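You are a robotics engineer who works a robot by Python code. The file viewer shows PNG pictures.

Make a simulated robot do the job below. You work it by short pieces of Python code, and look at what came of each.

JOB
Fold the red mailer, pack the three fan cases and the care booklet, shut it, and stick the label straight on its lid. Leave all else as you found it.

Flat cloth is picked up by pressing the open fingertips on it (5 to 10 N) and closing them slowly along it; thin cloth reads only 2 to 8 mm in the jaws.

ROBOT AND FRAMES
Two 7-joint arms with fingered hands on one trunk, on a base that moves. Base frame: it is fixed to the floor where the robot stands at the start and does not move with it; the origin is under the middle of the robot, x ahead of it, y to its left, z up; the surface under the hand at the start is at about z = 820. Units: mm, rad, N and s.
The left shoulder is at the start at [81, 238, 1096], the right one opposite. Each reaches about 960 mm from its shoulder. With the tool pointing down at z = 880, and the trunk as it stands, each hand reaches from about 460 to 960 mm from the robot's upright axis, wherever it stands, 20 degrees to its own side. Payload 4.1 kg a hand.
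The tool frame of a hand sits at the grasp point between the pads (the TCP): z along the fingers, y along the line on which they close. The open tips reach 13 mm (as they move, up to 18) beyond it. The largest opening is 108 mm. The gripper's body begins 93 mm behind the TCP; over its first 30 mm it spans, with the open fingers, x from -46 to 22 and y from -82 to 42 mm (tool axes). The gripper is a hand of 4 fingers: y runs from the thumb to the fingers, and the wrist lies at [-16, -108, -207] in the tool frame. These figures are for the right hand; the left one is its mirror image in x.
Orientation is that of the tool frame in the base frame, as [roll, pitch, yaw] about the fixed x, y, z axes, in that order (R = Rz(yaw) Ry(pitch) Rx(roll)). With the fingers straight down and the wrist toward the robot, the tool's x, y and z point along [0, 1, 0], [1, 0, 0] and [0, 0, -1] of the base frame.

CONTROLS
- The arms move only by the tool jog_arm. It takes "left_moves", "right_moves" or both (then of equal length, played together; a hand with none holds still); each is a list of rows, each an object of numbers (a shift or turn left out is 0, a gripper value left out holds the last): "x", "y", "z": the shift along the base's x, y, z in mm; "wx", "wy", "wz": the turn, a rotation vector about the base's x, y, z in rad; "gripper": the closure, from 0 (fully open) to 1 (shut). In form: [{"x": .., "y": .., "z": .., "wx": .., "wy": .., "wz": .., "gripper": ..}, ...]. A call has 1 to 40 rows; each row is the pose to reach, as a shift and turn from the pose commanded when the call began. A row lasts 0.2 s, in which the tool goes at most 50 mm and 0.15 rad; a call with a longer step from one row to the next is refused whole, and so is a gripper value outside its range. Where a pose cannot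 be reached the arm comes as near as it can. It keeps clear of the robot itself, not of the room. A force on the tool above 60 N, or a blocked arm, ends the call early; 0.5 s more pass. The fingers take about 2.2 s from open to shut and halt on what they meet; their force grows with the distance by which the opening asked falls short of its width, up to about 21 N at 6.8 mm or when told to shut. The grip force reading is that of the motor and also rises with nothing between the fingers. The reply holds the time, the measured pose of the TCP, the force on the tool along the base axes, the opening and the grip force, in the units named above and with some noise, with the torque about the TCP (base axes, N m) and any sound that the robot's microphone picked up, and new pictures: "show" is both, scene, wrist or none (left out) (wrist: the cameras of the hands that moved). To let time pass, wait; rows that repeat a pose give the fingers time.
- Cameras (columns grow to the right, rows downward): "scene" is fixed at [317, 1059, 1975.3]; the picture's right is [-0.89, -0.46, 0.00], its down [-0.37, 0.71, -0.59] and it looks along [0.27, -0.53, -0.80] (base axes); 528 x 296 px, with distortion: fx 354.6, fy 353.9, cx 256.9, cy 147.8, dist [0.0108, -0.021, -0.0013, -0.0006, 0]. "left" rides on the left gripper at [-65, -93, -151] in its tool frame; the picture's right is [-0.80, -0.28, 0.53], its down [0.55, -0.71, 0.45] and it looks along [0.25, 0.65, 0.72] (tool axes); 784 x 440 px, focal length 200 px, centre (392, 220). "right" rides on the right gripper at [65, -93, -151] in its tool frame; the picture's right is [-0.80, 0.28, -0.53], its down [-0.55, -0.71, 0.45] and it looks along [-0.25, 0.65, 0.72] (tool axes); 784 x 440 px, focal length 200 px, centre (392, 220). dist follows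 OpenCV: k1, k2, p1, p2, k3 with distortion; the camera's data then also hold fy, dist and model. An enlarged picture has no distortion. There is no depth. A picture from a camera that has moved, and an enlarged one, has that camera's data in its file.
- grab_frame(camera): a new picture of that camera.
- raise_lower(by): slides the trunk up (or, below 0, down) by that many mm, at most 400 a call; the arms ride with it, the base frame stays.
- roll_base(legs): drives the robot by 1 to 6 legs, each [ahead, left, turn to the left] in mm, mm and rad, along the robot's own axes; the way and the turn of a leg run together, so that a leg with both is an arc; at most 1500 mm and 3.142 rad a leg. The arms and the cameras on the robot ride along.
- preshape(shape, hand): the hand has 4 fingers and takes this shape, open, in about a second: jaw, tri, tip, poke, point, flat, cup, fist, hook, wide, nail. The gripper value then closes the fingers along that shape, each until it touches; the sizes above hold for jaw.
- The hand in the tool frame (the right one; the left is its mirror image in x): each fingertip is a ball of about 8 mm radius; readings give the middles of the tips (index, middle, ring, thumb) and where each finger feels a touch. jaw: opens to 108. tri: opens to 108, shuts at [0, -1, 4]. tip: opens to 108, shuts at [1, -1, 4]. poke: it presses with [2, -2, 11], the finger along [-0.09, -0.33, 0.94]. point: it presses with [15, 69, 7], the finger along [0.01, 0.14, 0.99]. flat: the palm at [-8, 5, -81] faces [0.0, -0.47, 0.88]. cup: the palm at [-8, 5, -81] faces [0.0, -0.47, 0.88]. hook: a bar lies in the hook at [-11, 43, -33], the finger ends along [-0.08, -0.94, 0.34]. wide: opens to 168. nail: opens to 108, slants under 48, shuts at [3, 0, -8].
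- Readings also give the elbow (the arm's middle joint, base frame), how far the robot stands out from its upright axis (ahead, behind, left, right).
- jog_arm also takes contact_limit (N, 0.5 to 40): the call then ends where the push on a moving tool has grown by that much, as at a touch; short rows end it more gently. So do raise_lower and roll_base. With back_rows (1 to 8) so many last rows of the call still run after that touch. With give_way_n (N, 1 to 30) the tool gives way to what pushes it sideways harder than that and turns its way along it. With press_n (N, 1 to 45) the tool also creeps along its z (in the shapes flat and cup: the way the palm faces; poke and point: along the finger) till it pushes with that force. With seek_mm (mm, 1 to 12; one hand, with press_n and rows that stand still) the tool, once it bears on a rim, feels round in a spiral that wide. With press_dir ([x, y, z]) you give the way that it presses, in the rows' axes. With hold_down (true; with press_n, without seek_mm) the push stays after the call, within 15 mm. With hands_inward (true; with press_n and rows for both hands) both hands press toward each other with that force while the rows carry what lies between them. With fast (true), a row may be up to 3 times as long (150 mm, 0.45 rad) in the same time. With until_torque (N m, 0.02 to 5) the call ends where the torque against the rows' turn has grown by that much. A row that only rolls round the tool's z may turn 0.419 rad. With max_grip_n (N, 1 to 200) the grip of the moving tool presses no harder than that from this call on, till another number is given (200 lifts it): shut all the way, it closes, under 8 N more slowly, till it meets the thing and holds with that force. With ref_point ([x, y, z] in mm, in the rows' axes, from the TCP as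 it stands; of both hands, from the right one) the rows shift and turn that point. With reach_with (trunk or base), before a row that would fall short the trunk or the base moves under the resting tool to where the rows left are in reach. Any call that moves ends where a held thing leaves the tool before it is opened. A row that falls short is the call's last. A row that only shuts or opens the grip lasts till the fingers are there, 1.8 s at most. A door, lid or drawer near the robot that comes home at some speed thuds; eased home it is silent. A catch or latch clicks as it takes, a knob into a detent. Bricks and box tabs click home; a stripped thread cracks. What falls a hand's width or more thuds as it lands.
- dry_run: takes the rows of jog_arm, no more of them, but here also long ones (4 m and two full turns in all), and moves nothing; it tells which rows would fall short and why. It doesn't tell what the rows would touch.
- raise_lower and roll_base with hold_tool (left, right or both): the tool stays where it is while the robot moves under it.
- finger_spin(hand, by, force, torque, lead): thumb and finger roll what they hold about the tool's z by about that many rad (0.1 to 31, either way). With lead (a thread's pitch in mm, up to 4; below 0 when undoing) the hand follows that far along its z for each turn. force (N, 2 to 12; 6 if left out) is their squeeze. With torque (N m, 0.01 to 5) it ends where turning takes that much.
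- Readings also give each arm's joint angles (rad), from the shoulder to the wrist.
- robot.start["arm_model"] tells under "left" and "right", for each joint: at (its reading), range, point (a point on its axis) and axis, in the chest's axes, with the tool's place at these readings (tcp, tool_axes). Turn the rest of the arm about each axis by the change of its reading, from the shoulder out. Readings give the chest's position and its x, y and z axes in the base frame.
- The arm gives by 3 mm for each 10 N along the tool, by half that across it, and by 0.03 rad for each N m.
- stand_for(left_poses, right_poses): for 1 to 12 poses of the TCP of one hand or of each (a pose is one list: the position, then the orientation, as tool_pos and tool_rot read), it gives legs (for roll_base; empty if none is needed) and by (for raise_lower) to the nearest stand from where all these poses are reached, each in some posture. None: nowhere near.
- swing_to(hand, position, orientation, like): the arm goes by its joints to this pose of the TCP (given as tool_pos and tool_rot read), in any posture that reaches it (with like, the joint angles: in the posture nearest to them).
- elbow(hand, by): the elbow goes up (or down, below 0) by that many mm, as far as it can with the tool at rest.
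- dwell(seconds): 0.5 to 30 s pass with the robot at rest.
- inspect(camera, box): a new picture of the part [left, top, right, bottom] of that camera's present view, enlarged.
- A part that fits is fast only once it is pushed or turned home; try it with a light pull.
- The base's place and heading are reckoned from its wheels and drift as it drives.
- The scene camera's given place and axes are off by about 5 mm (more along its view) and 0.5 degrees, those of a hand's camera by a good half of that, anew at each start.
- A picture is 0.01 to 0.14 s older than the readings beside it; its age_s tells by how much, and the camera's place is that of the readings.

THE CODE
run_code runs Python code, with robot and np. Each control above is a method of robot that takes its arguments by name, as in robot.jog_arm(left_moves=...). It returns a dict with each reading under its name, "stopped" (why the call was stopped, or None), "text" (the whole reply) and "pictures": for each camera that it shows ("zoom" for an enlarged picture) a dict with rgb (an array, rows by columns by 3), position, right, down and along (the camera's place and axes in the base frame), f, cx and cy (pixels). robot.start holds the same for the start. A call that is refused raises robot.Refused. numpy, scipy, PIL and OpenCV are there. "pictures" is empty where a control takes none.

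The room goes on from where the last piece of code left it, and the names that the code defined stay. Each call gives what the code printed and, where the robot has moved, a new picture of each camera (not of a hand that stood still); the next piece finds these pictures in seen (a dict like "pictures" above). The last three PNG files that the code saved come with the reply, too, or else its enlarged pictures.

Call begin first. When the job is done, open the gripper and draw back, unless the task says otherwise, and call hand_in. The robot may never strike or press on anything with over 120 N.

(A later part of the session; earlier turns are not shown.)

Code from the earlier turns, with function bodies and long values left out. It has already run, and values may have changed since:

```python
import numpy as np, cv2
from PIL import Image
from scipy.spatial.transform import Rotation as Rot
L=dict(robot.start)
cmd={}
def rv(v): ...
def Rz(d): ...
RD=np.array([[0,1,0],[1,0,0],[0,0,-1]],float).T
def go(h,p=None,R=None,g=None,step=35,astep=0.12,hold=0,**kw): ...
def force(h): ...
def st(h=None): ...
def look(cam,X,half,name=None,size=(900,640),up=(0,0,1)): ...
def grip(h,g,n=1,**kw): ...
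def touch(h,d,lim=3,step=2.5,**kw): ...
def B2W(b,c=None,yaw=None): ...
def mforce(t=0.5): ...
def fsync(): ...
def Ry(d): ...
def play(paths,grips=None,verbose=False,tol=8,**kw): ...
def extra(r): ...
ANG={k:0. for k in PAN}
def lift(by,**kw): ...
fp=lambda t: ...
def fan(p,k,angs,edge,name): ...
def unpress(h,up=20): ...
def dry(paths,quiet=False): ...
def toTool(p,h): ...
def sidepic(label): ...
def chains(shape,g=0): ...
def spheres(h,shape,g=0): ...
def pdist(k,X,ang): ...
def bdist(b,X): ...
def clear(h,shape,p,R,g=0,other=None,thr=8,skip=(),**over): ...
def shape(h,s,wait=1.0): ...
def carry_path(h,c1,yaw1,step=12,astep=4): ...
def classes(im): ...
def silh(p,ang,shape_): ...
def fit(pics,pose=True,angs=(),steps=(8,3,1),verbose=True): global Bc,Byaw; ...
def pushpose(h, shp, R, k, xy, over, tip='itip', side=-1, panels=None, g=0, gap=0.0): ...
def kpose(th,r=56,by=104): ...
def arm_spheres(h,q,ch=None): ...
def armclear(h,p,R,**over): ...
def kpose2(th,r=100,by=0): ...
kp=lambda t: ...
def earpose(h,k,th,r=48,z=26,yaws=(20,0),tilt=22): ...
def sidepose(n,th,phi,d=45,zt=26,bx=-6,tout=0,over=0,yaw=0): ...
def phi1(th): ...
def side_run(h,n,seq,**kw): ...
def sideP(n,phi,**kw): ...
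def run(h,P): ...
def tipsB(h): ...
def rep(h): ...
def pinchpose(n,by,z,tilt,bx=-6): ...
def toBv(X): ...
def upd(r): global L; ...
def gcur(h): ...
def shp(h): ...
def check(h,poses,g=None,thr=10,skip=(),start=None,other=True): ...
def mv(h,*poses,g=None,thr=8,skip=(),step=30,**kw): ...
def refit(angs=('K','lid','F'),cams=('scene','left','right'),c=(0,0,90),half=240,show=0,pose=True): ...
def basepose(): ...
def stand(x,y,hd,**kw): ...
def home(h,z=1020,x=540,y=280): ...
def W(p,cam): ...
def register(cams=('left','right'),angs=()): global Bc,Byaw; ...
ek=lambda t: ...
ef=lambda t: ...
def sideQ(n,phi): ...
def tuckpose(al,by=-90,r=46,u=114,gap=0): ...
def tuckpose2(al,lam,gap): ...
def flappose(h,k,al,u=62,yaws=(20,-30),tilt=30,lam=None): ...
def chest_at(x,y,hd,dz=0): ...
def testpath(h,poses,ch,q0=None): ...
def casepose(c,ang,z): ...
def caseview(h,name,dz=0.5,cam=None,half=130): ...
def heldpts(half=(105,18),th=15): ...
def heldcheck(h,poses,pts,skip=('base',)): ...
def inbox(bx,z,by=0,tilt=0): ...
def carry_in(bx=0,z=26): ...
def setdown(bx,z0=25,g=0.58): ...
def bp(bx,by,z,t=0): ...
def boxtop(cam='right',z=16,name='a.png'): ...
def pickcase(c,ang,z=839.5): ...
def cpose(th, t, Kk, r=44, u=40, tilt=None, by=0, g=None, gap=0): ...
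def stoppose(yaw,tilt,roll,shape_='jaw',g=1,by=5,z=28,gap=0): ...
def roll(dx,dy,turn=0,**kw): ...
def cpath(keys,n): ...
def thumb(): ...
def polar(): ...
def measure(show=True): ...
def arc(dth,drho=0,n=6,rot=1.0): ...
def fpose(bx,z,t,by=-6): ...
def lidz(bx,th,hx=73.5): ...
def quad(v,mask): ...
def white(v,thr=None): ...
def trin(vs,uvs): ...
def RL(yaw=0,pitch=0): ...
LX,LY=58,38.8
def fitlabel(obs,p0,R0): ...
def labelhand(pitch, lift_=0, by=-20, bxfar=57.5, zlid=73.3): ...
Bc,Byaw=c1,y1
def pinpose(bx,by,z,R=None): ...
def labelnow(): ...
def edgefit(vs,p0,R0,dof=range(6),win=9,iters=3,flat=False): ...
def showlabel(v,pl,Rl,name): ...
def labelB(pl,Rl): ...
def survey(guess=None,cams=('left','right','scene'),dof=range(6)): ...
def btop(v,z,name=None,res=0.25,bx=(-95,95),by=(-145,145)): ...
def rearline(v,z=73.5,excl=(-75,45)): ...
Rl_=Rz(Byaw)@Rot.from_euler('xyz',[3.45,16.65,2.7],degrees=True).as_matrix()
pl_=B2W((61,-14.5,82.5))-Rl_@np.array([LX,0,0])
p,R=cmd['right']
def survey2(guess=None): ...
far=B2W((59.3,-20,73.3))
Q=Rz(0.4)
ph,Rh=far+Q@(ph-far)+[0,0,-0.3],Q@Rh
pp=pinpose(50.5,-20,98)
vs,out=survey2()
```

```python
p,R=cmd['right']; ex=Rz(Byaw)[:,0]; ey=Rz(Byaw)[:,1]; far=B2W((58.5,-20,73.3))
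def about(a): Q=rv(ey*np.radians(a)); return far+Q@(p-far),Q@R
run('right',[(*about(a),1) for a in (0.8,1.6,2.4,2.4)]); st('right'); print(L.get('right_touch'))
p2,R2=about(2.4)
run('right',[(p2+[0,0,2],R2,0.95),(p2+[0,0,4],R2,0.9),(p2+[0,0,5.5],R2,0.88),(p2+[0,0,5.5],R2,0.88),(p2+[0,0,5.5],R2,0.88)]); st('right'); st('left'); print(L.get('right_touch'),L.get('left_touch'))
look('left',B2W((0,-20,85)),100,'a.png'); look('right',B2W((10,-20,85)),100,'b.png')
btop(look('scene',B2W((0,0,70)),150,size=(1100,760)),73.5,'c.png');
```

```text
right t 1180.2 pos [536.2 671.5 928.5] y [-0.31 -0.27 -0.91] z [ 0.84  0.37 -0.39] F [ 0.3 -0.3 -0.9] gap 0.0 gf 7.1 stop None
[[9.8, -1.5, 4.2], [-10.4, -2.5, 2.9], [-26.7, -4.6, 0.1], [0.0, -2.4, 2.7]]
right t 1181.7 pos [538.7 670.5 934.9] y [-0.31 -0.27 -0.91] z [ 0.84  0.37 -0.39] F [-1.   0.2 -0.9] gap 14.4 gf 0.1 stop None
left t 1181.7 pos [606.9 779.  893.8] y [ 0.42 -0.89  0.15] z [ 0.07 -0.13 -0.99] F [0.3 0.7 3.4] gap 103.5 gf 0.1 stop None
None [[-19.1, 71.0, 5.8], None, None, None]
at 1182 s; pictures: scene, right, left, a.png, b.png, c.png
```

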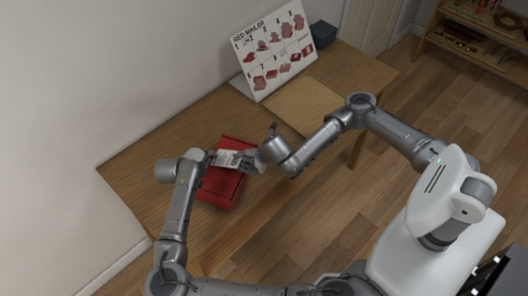

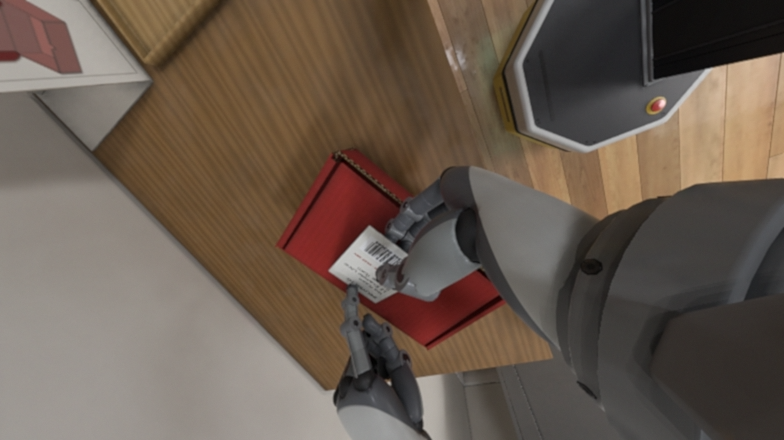

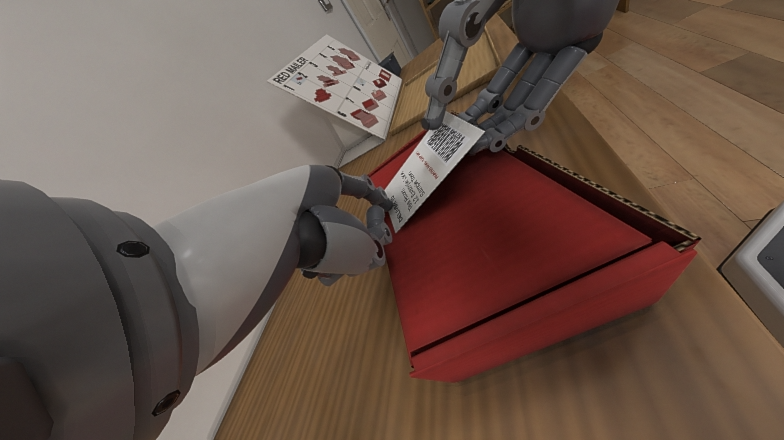

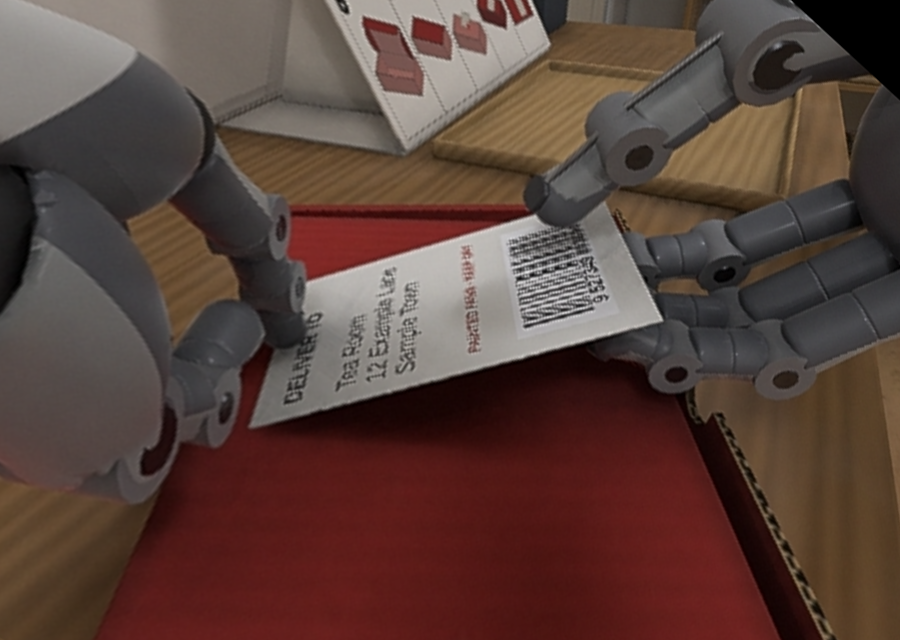

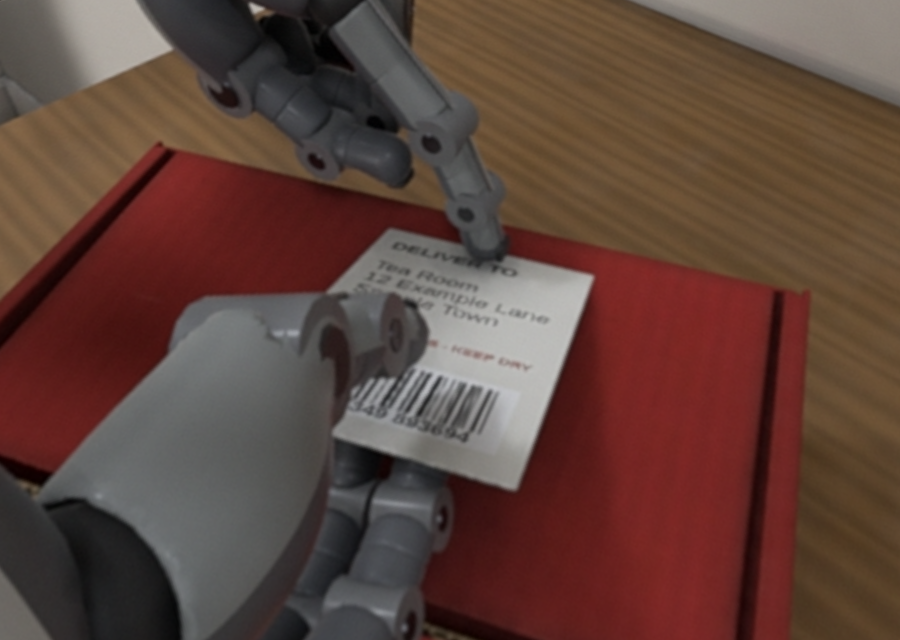

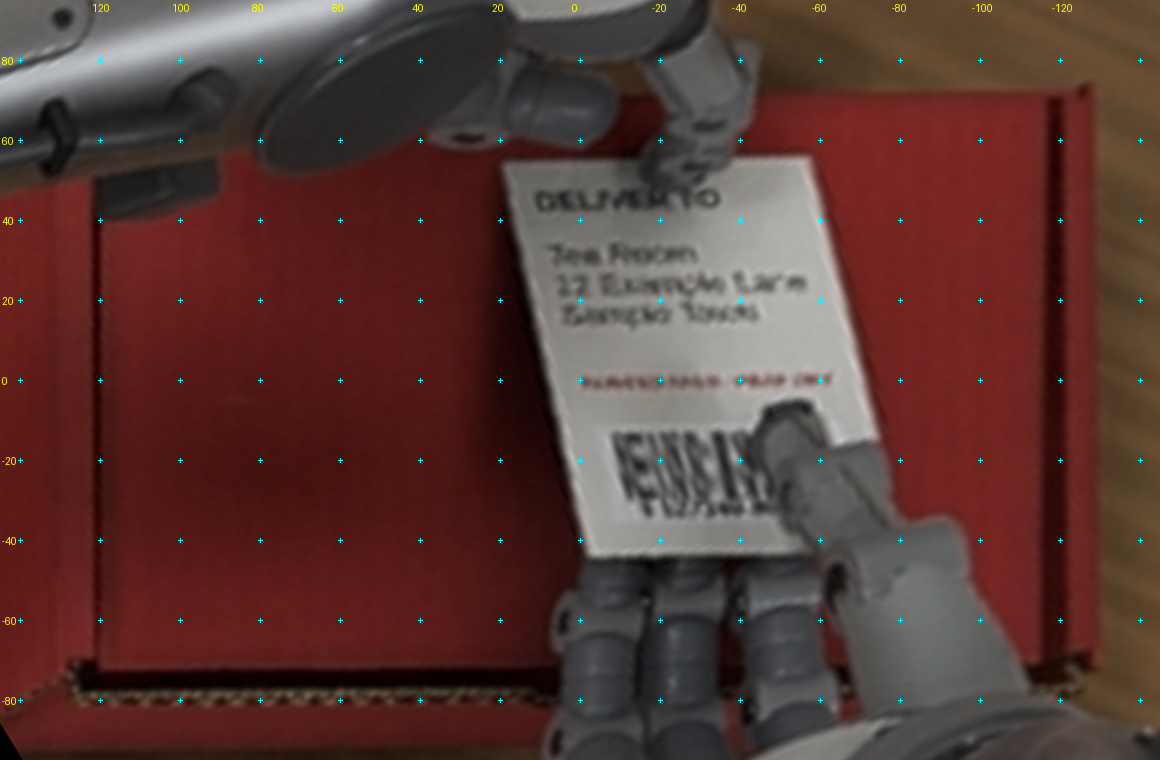

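```python
p3,R3=cmd['right']
run('right',[(p3-ex*d,R3,0.88) for d in np.arange(2,33,2)]+[(p3-ex*d,R3,0.88) for d in (38,45,55,55)]); st('right'); st('left'); print(L.get('left_touch'),tipsB('left')[0])
look('left',B2W((0,-20,75)),100,'a.png'); btop(look('right',B2W((0,0,70)),150,size=(1100,760)),72,'b.png')
btop(look('scene',B2W((0,0,70)),150,size=(1100,760)),72,'c.png');
```

```text
right t 1186.0 pos [487.6 645.9 935.5] y [-0.31 -0.27 -0.91] z [ 0.84  0.37 -0.39] F [-0.2  0.7 -0.8] gap 13.9 gf 0.0 stop None
left t 1186.0 pos [604.8 779.8 892. ] y [ 0.42 -0.89  0.15] z [ 0.07 -0.13 -0.99] F [-0.6  0.8  3.1] gap 0.2 gf 0.0 stop None
[[-15.2, 67.9, 5.6], None, None, None] [ 51.88 -20.69  81.29]
at 1186 s; pictures: scene, right, left, a.png, b.png, c.png
```

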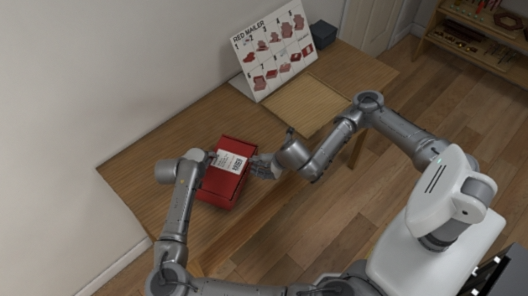

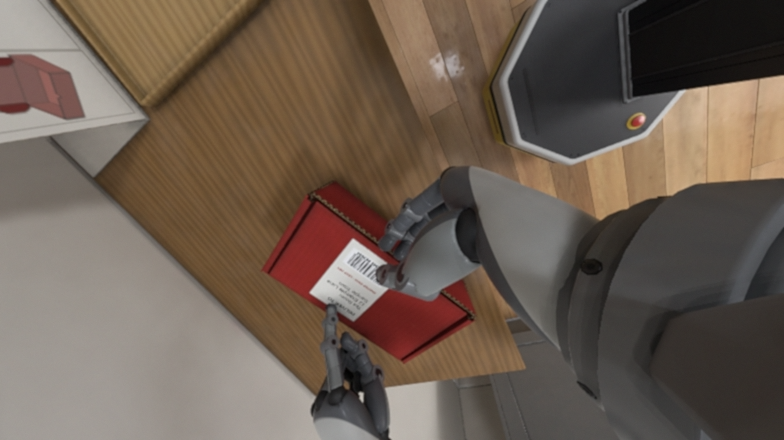

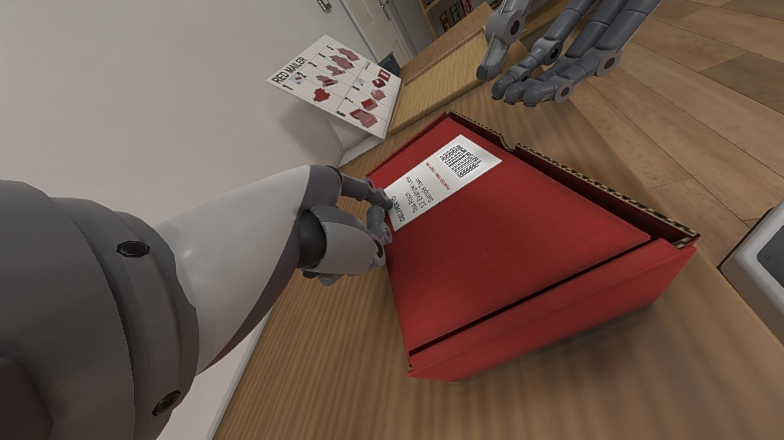

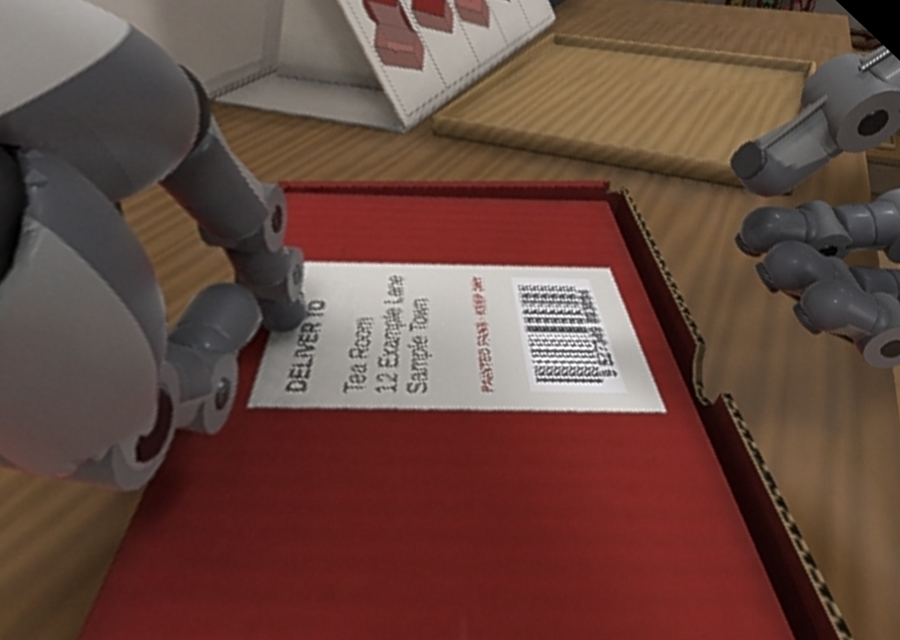

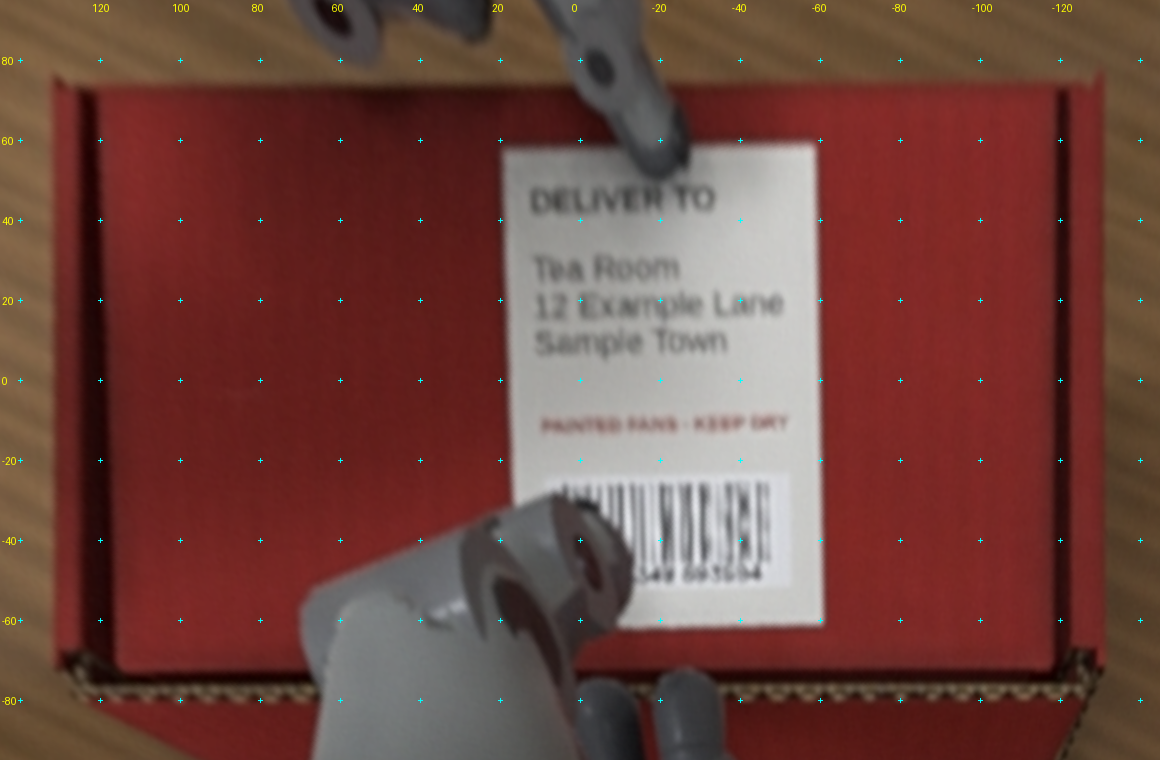

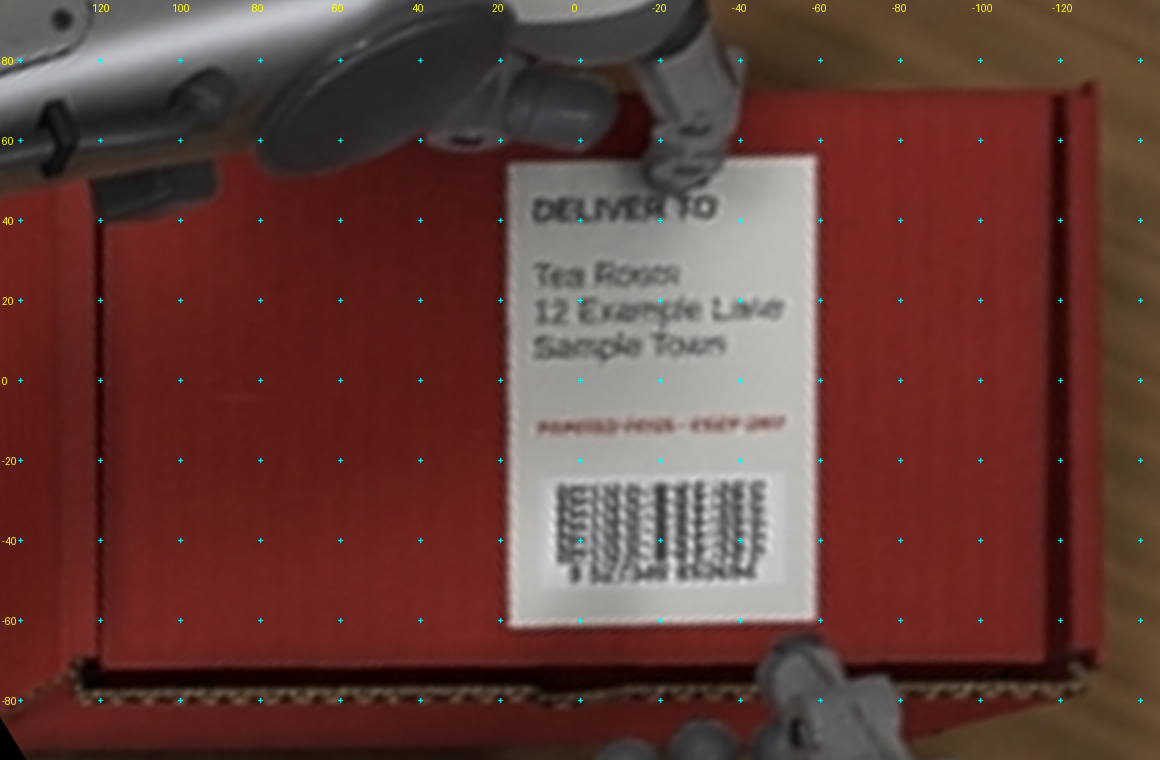

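```python
p4,R4=cmd['right']; go('right',p4-ex*25-ey*110+[0,0,45],step=20)
r=play({'left':[cmd['left']]*7},press_n=8,press_dir=[0,0,-1]); st('left'); print(tipsB('left')[0])
unpress('left',up=12)
def dab(bx,by,N=8):
    go('left',*pinpose(bx,by,92),step=15); go('left',*pinpose(bx,by,84),step=4,hold=1)
    fsync(); touch('left',[0,0,-14],lim=2,step=1.5)
    play({'left':[cmd['left']]*9},press_n=N,press_dir=[0,0,-1]); print((bx,by),tipsB('left')[0].round(1),force('left').round(1))
    unpress('left',up=12)
print(check('left',[pinpose(b,y,80) for b,y in [(-2,-20),(-48,-46),(-48,6),(44,6),(44,-46)]],skip=('lid',)))
for b,y in [(-2,-20),(-48,-20)]: dab(b,y)
btop(look('scene',B2W((0,0,70)),150,size=(1100,760)),72,'a.png'); look('right',B2W((0,-20,75)),130,'b.png')
```

```text
left t 1189.6 pos [605.3 778.1 889.2] y [ 0.42 -0.89  0.16] z [ 0.07 -0.14 -0.99] F [-1.2  1.7  8. ] gap 0.2 gf 0.1 stop None
[ 50.16 -22.58  78.37]
{}
(-2, -20) [ -4.6 -23.1  77.6] [-0.5  1.   7.4]
(-48, -20) [-47.4 -23.8  76.8] [-0.7  1.2  6.6]
at 1205 s; pictures: scene, right, left, a.png, b.png
```

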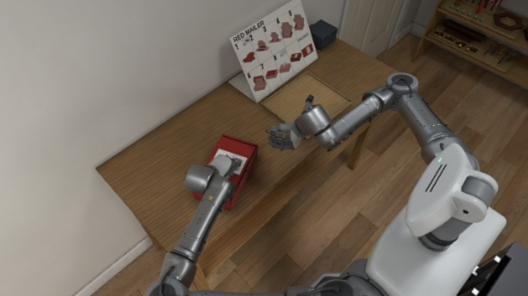

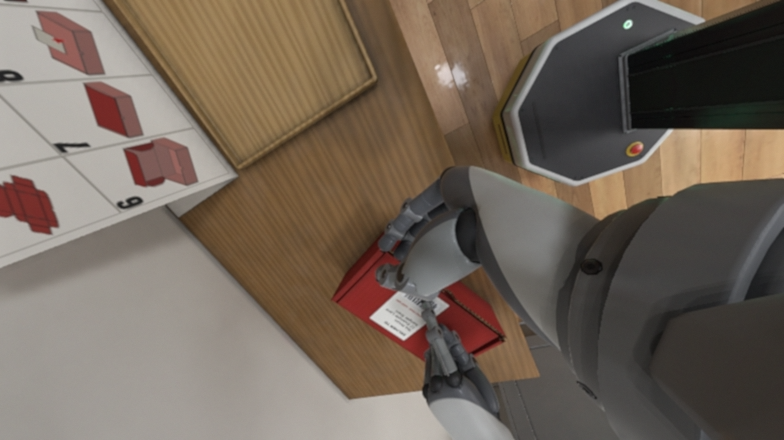

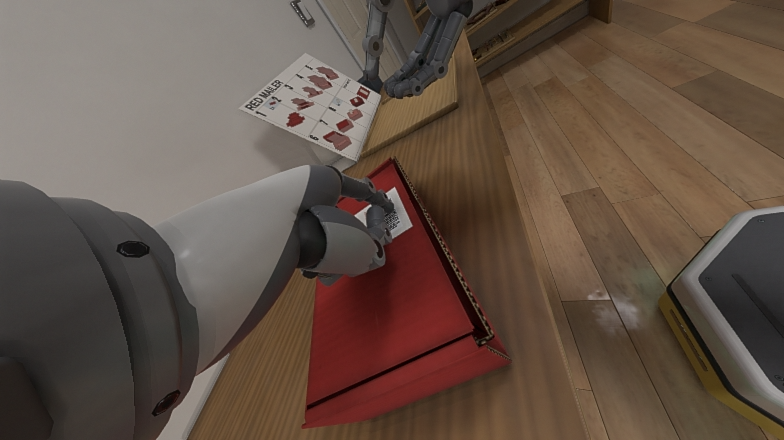

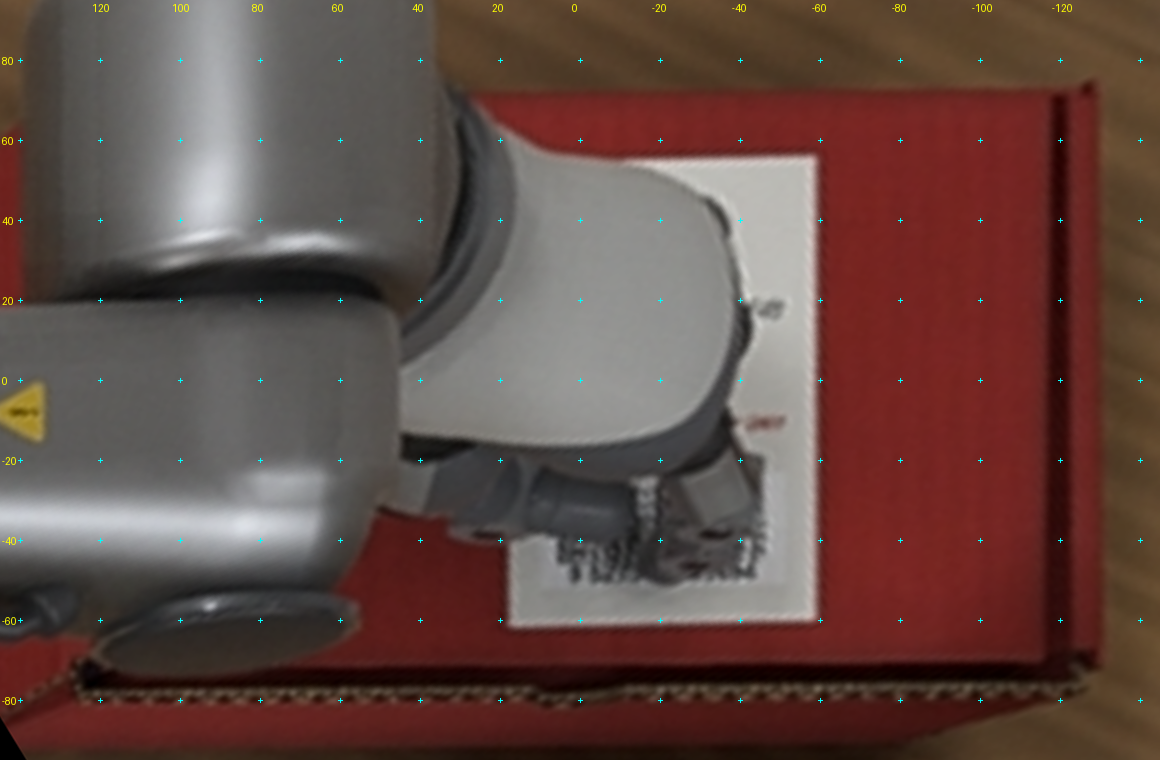

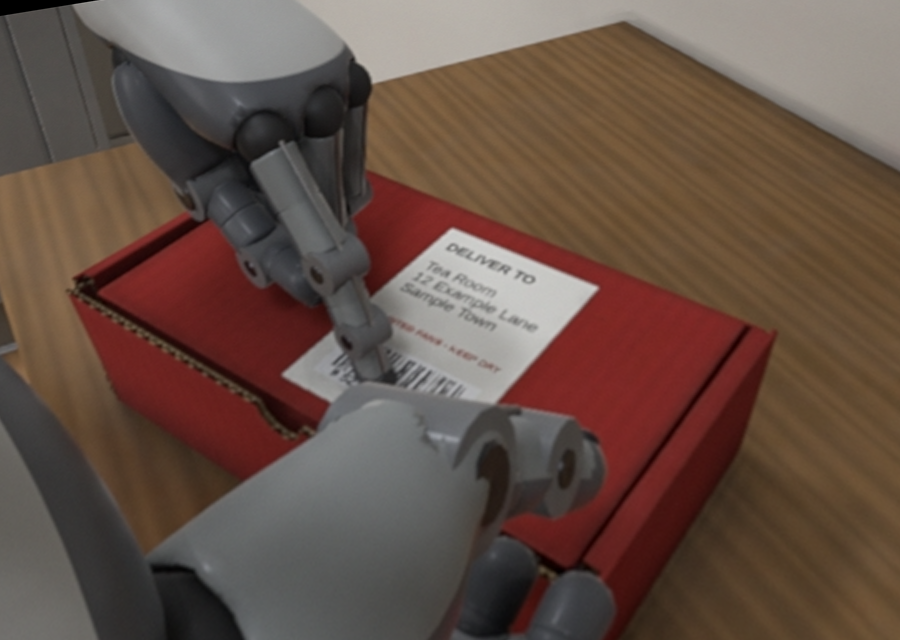

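```python
for b,y in [(-48,-44),(-2,-44),(44,-44),(44,8),(-2,8),(-48,8)]: dab(b,y)
go('left',*pinpose(-30,20,130),step=15)
mv('left',pinpose(20,170,170),step=25)
vs=[look(k,B2W((0,0,70)),150,size=(1100,760)) for k in('left','right','scene')]
g0=(B2W((-2,-20.5,72)),Rz(Byaw)@Ry(-1.5))
for v,k in zip(vs,('left','right','scene')):
    p_,R_=edgefit([v],*g0,win=6); print(k,end=' '); labelB(p_,R_); print('   rear edge',rearline(v,excl=(0,0)))
btop(vs[2],72,'a.png'); Image.fromarray(vs[0]['rgb']).save('b.png'); Image.fromarray(vs[1]['rgb']).save('c.png')
```

```text
(-48, -44) [-50.2 -46.2  75.5] [-0.2  0.8  9.1]
(-2, -44) [ -2.8 -47.1  78.2] [ 0.2 -0.6  7. ]
(44, -44) [ 43.7 -45.8  80.9] [-0.2  0.7  6.2]
(44, 8) [43.2  6.9 79. ] [-0.6  0.8  8. ]
(-2, 8) [-1.6  3.4 79.4] [-0.8  2.1  8.5]
(-48, 8) [-48.6   5.7  74.7] [-0.5  2.2  9.5]
n [95] med 0.06
left label roll,pitch,yaw [-0.44 -2.05  1.07] far edge [ 55.5 -25.7  71.9] centre [ -2.5 -26.8  69.8]
   rear edge (np.float64(71.9), np.float64(0.04), 115)
n [73] med 0.04
right label roll,pitch,yaw [-0.01 -2.15  0.96] far edge [ 56.9 -19.5  73.4] centre [ -1.1 -20.5  71.2]
   rear edge (np.float64(72.4), np.float64(0.13), 144)
n [96] med 0.01
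scene label roll,pitch,yaw [-0.1  -1.87  1.23] far edge [ 58.  -24.3  65.1] centre [  0.1 -25.6  63.2]
   rear edge (np.float64(71.6), np.float64(0.44), 114)
at 1252 s; pictures: scene, left, a.png, b.png, c.png
```

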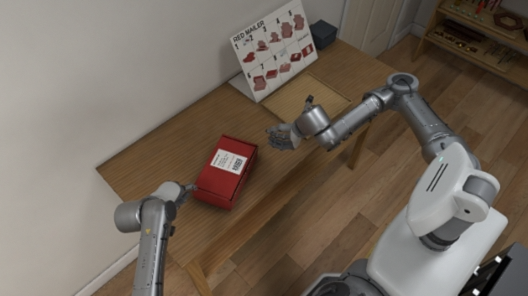

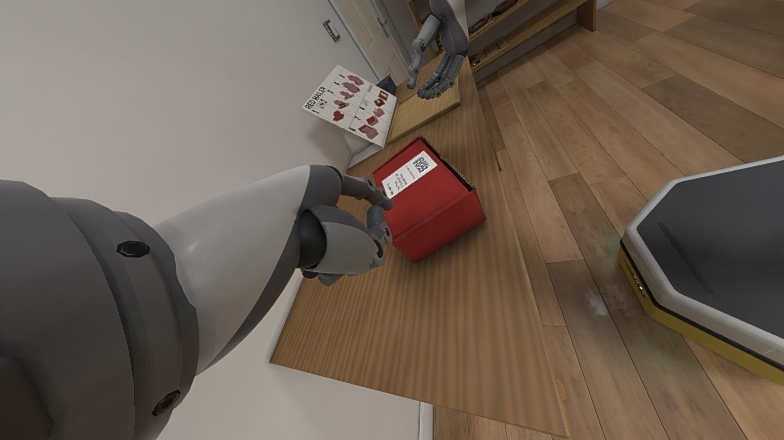

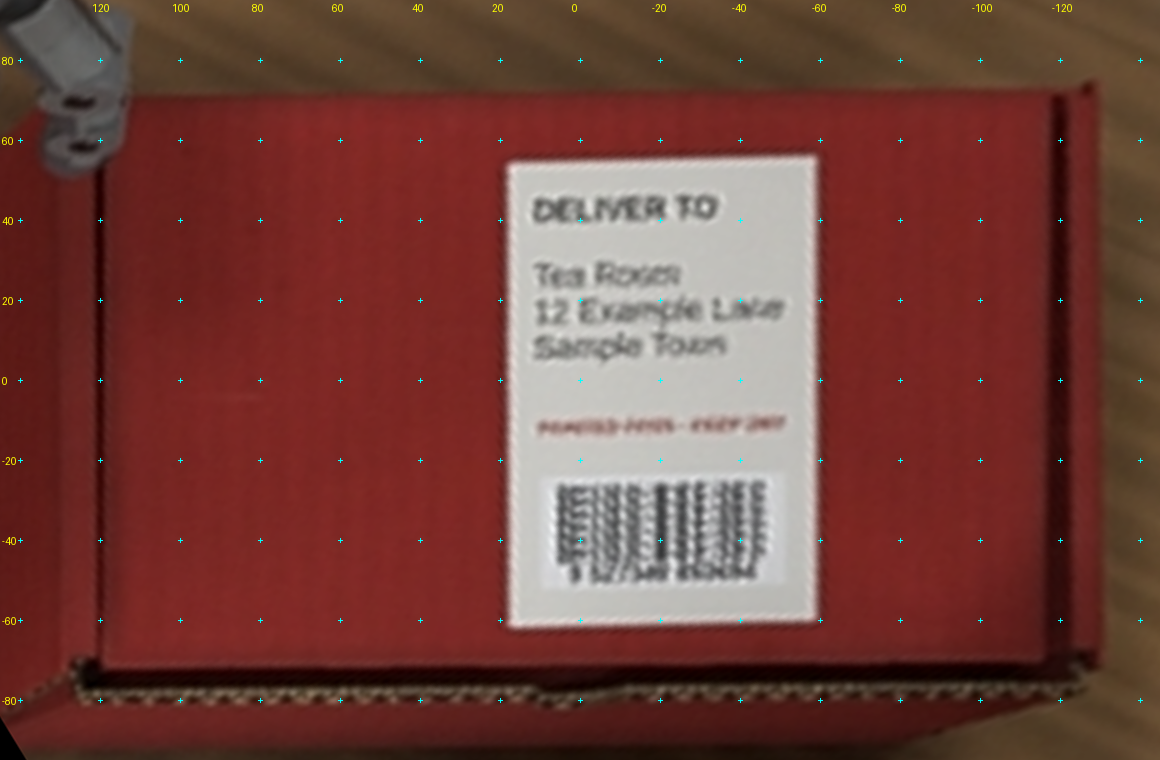

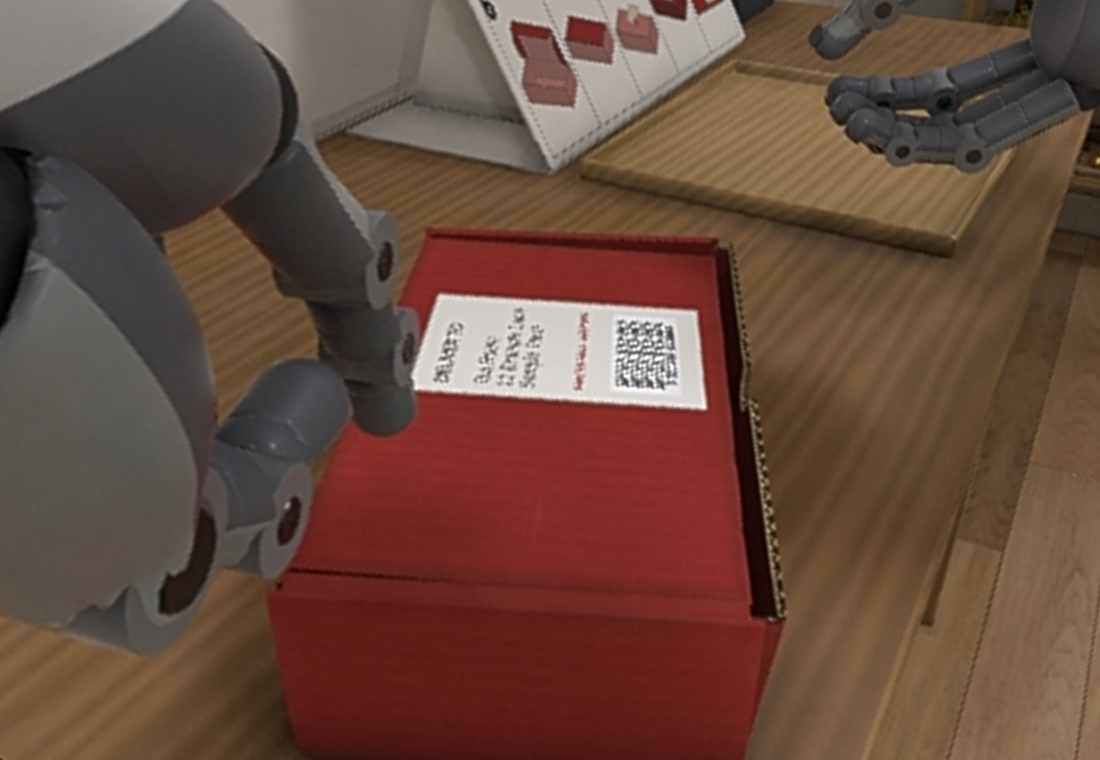

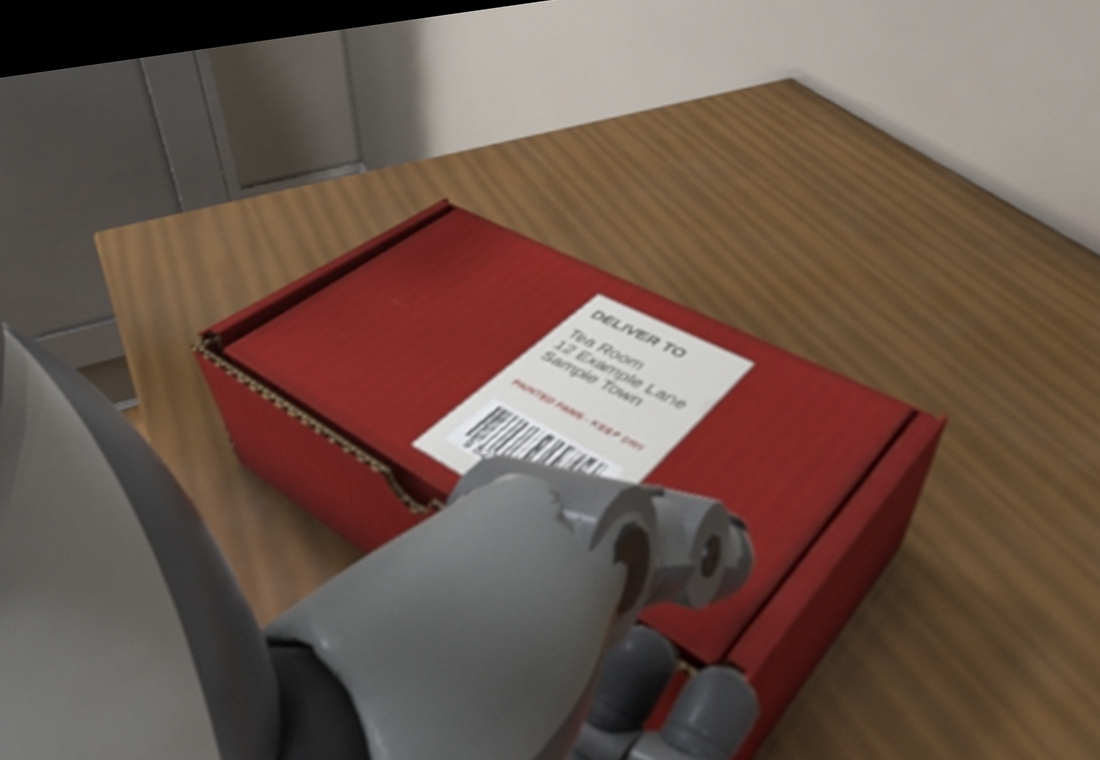

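```python
before=vs[2]
mv('left',pinpose(-2,-18,125),step=25)
dab(-2,-18,N=14)
def stroke(b0,b1,by,N=6):
    go('left',*pinpose(b0,by,92),step=15); go('left',*pinpose(b0,by,84),step=4,hold=1)
    fsync(); touch('left',[0,0,-14],lim=2,step=1.5)
    play({'left':[cmd['left']]*4},press_n=N,press_dir=[0,0,-1]); p,R=cmd['left']; n=max(2,int(abs(b1-b0)/4))
    play({'left':[(p+ex*(b1-b0)*(i+1)/n,R) for i in range(n)]},press_n=N,press_dir=[0,0,-1]); print((b0,b1,by),tipsB('left')[0].round(1),force('left').round(1))
    unpress('left',up=14)
stroke(0,10,-18)
v=look('right',B2W((0,0,70)),150,size=(1100,760)); labelB(*edgefit([v],*g0,win=6)); print(rearline(v,excl=(-30,120)))
Image.fromarray(v['rgb']).save('a.png')
```

```text
(-2, -18) [ -4.6 -23.   76.9] [-1.4  3.7 13.7]
(0, 10, -18) [  8.3 -21.2  77.5] [-0.5 -1.6  4.1]
n [64] med 0.04
label roll,pitch,yaw [-0.14 -2.2   0.92] far edge [ 56.  -19.8  73. ] centre [ -1.9 -20.7  70.8]
(np.float64(71.0), np.float64(0.33), 52)
at 1268 s; pictures: scene, left, a.png
```

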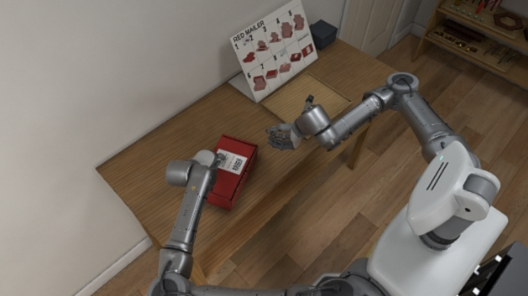

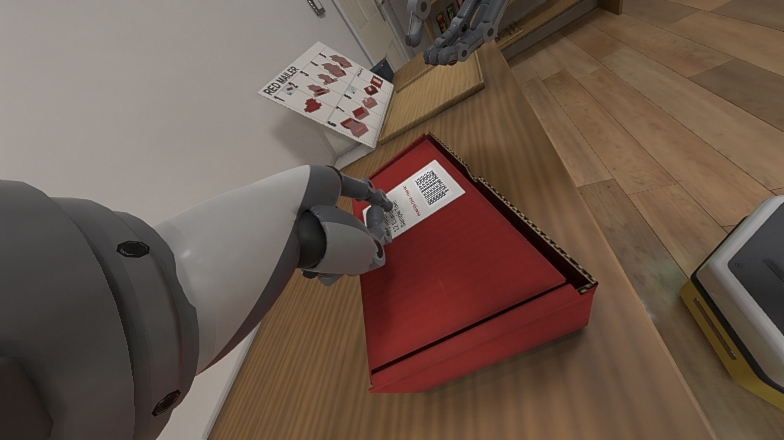

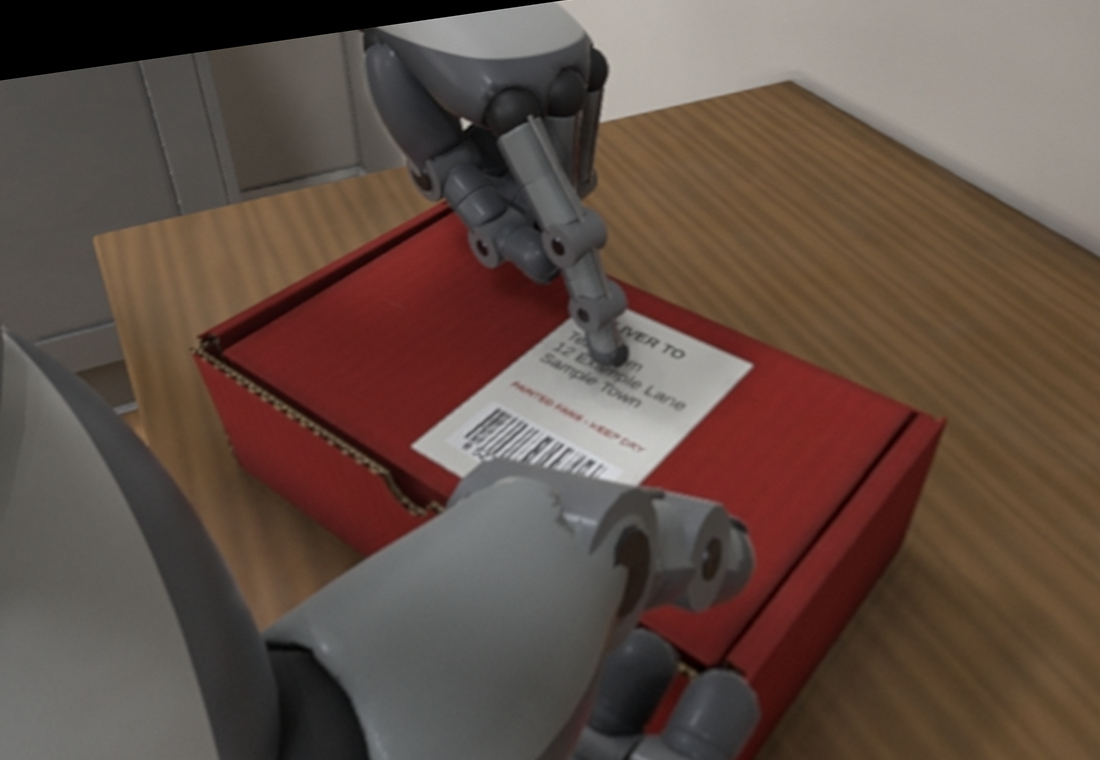

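```python
for y in (-44,-18,8): stroke(-50,46,y,N=7)
go('left',*pinpose(30,20,135),step=15)
mv('left',pinpose(20,170,180),home('left',z=1050,x=500),step=25)
shape('left','jaw')
p,R=cmd['right']
Ph=[(np.array([520,430,1030.]),Ry(-70)@Rz(170)@RD)]+[(np.array([x,400,z]),Ry(-b)@Rz(a)@RD) for a,b,x,z in ((130,40,500,1050),(100,10,470,1060),(50,0,440,1060))]+[home('right',z=1050,x=530)]
mv('right',*Ph,step=30); grip('right',0,3,max_grip_n=200); grip('left',0,2,max_grip_n=200)
upd(robot.dwell(seconds=8)); st('left'); st('right')
refit(('K','F'),show=0)
vs=[look(k,B2W((0,0,60)),160,size=(1100,760)) for k in('left','right','scene')]
for v,k in zip(vs,('left','right','scene')):
    p_,R_=edgefit([v],B2W((-2,-20.5,72)),Rz(Byaw)@Ry(-1.5),win=6); print(k,end=' '); labelB(p_,R_); print('   rear edge',rearline(v,excl=(0,0)))
Image.fromarray(vs[0]['rgb']).save('a.png'); Image.fromarray(vs[1]['rgb']).save('b.png')
look('scene',[600,380,850],520,'c.png',size=(1100,700))
```

```text
(-50, 46, -44) [ 41.3 -46.5  79.1] [-2.9 -1.   7.8]
(-50, 46, -18) [ 42.8 -18.9  79.3] [-3.8 -0.2  6.8]
(-50, 46, 8) [43.2  4.7 79. ] [-2.1 -1.1  8.2]
dry: left hand would fall short: row 2 (row 2: joint 4 at its end (1 is at the shoulder); short by 11.0 mm and 0.07 rad; another posture of the arm reaches the last pose; with reach_with the robot looks for a place from which the rows are in reach)
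Traceback (most recent call last):
  File "code184", line 3, in <module>
    mv('left',pinpose(20,170,180),home('left',z=1050,x=500),step=25)
    ~~^^^^^^^^^^^^^^^^^^^^^^^^^^^^^^^^^^^^^^^^^^^^^^^^^^^^^^^^^^^^^^
  File "code78", line 21, in mv
    if not dry({h:poses},quiet=True): raise Halt('dry')
                                      ^^^^^^^^^^^^^^^^^
Halt: dry
at 1307 s; pictures: scene, left
```

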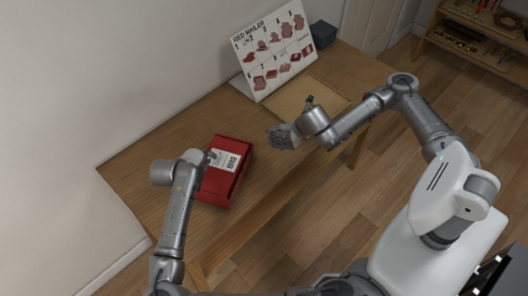

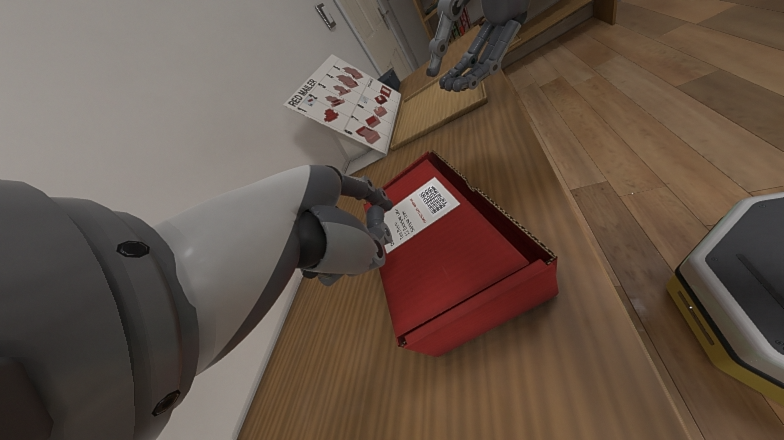

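```python
mv('left',pinpose(20,170,180),home('left',z=1020,x=540,y=300),step=25)
shape('left','jaw')
refit(('K','lid','F'),show=0); print(Bc,Byaw,ANG)
vs=[look(k,B2W((0,0,60)),160,size=(1100,760)) for k in('left','right','scene')]
for v,k in zip(vs,('left','right','scene')):
    p_,R_=edgefit([v],B2W((-2,-20.5,72)),Rz(Byaw)@Ry(-1.5),win=6); print(k,end=' '); labelB(p_,R_); print('   rear edge',rearline(v,excl=(0,0)))
Image.fromarray(vs[0]['rgb']).save('a.png'); Image.fromarray(vs[1]['rgb']).save('b.png'); btop(vs[2],72,'c.png');
```

```text
fit [576.57 714.76] 27.9 {'K': 82.4, 'lid': 99.5, 'F': 105.4}
[576.57 714.76] 27.87 {'base': 0.0, 'F': 105.4, 'K': 82.4, 'lid': 99.5, 'tuck': 87, 'eFL': 90, 'eKL': 90, 'SL': 90, 'spL': 90, 'IL': 89, 'dL': 89, 'eFR': 90, 'eKR': 90, 'SR': 90, 'spR': 90, 'IR': 89, 'dR': 89}
n [46] med 0.03
left label roll,pitch,yaw [27.4   1.74 -3.07] far edge [-56.5 167.8 242.8] centre [-114.4  170.9  244.6]
   rear edge (np.float64(81.1), np.float64(0.02), 144)
n [83] med 0.02
right label roll,pitch,yaw [-0.18 -2.08  0.87] far edge [ 64.8 -19.1  73.6] centre [  6.9 -20.   71.5]
   rear edge (np.float64(80.4), np.float64(0.17), 144)
n [44] med 0.06
scene label roll,pitch,yaw [ 0.78 -2.84  1.73] far edge [ 54.2 -16.4  76.6] centre [ -3.7 -18.1  73.7]
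   rear edge (np.float64(81.2), np.float64(0.31), 117)
at 1313 s; pictures: scene, left, a.png, b.png, c.png
```

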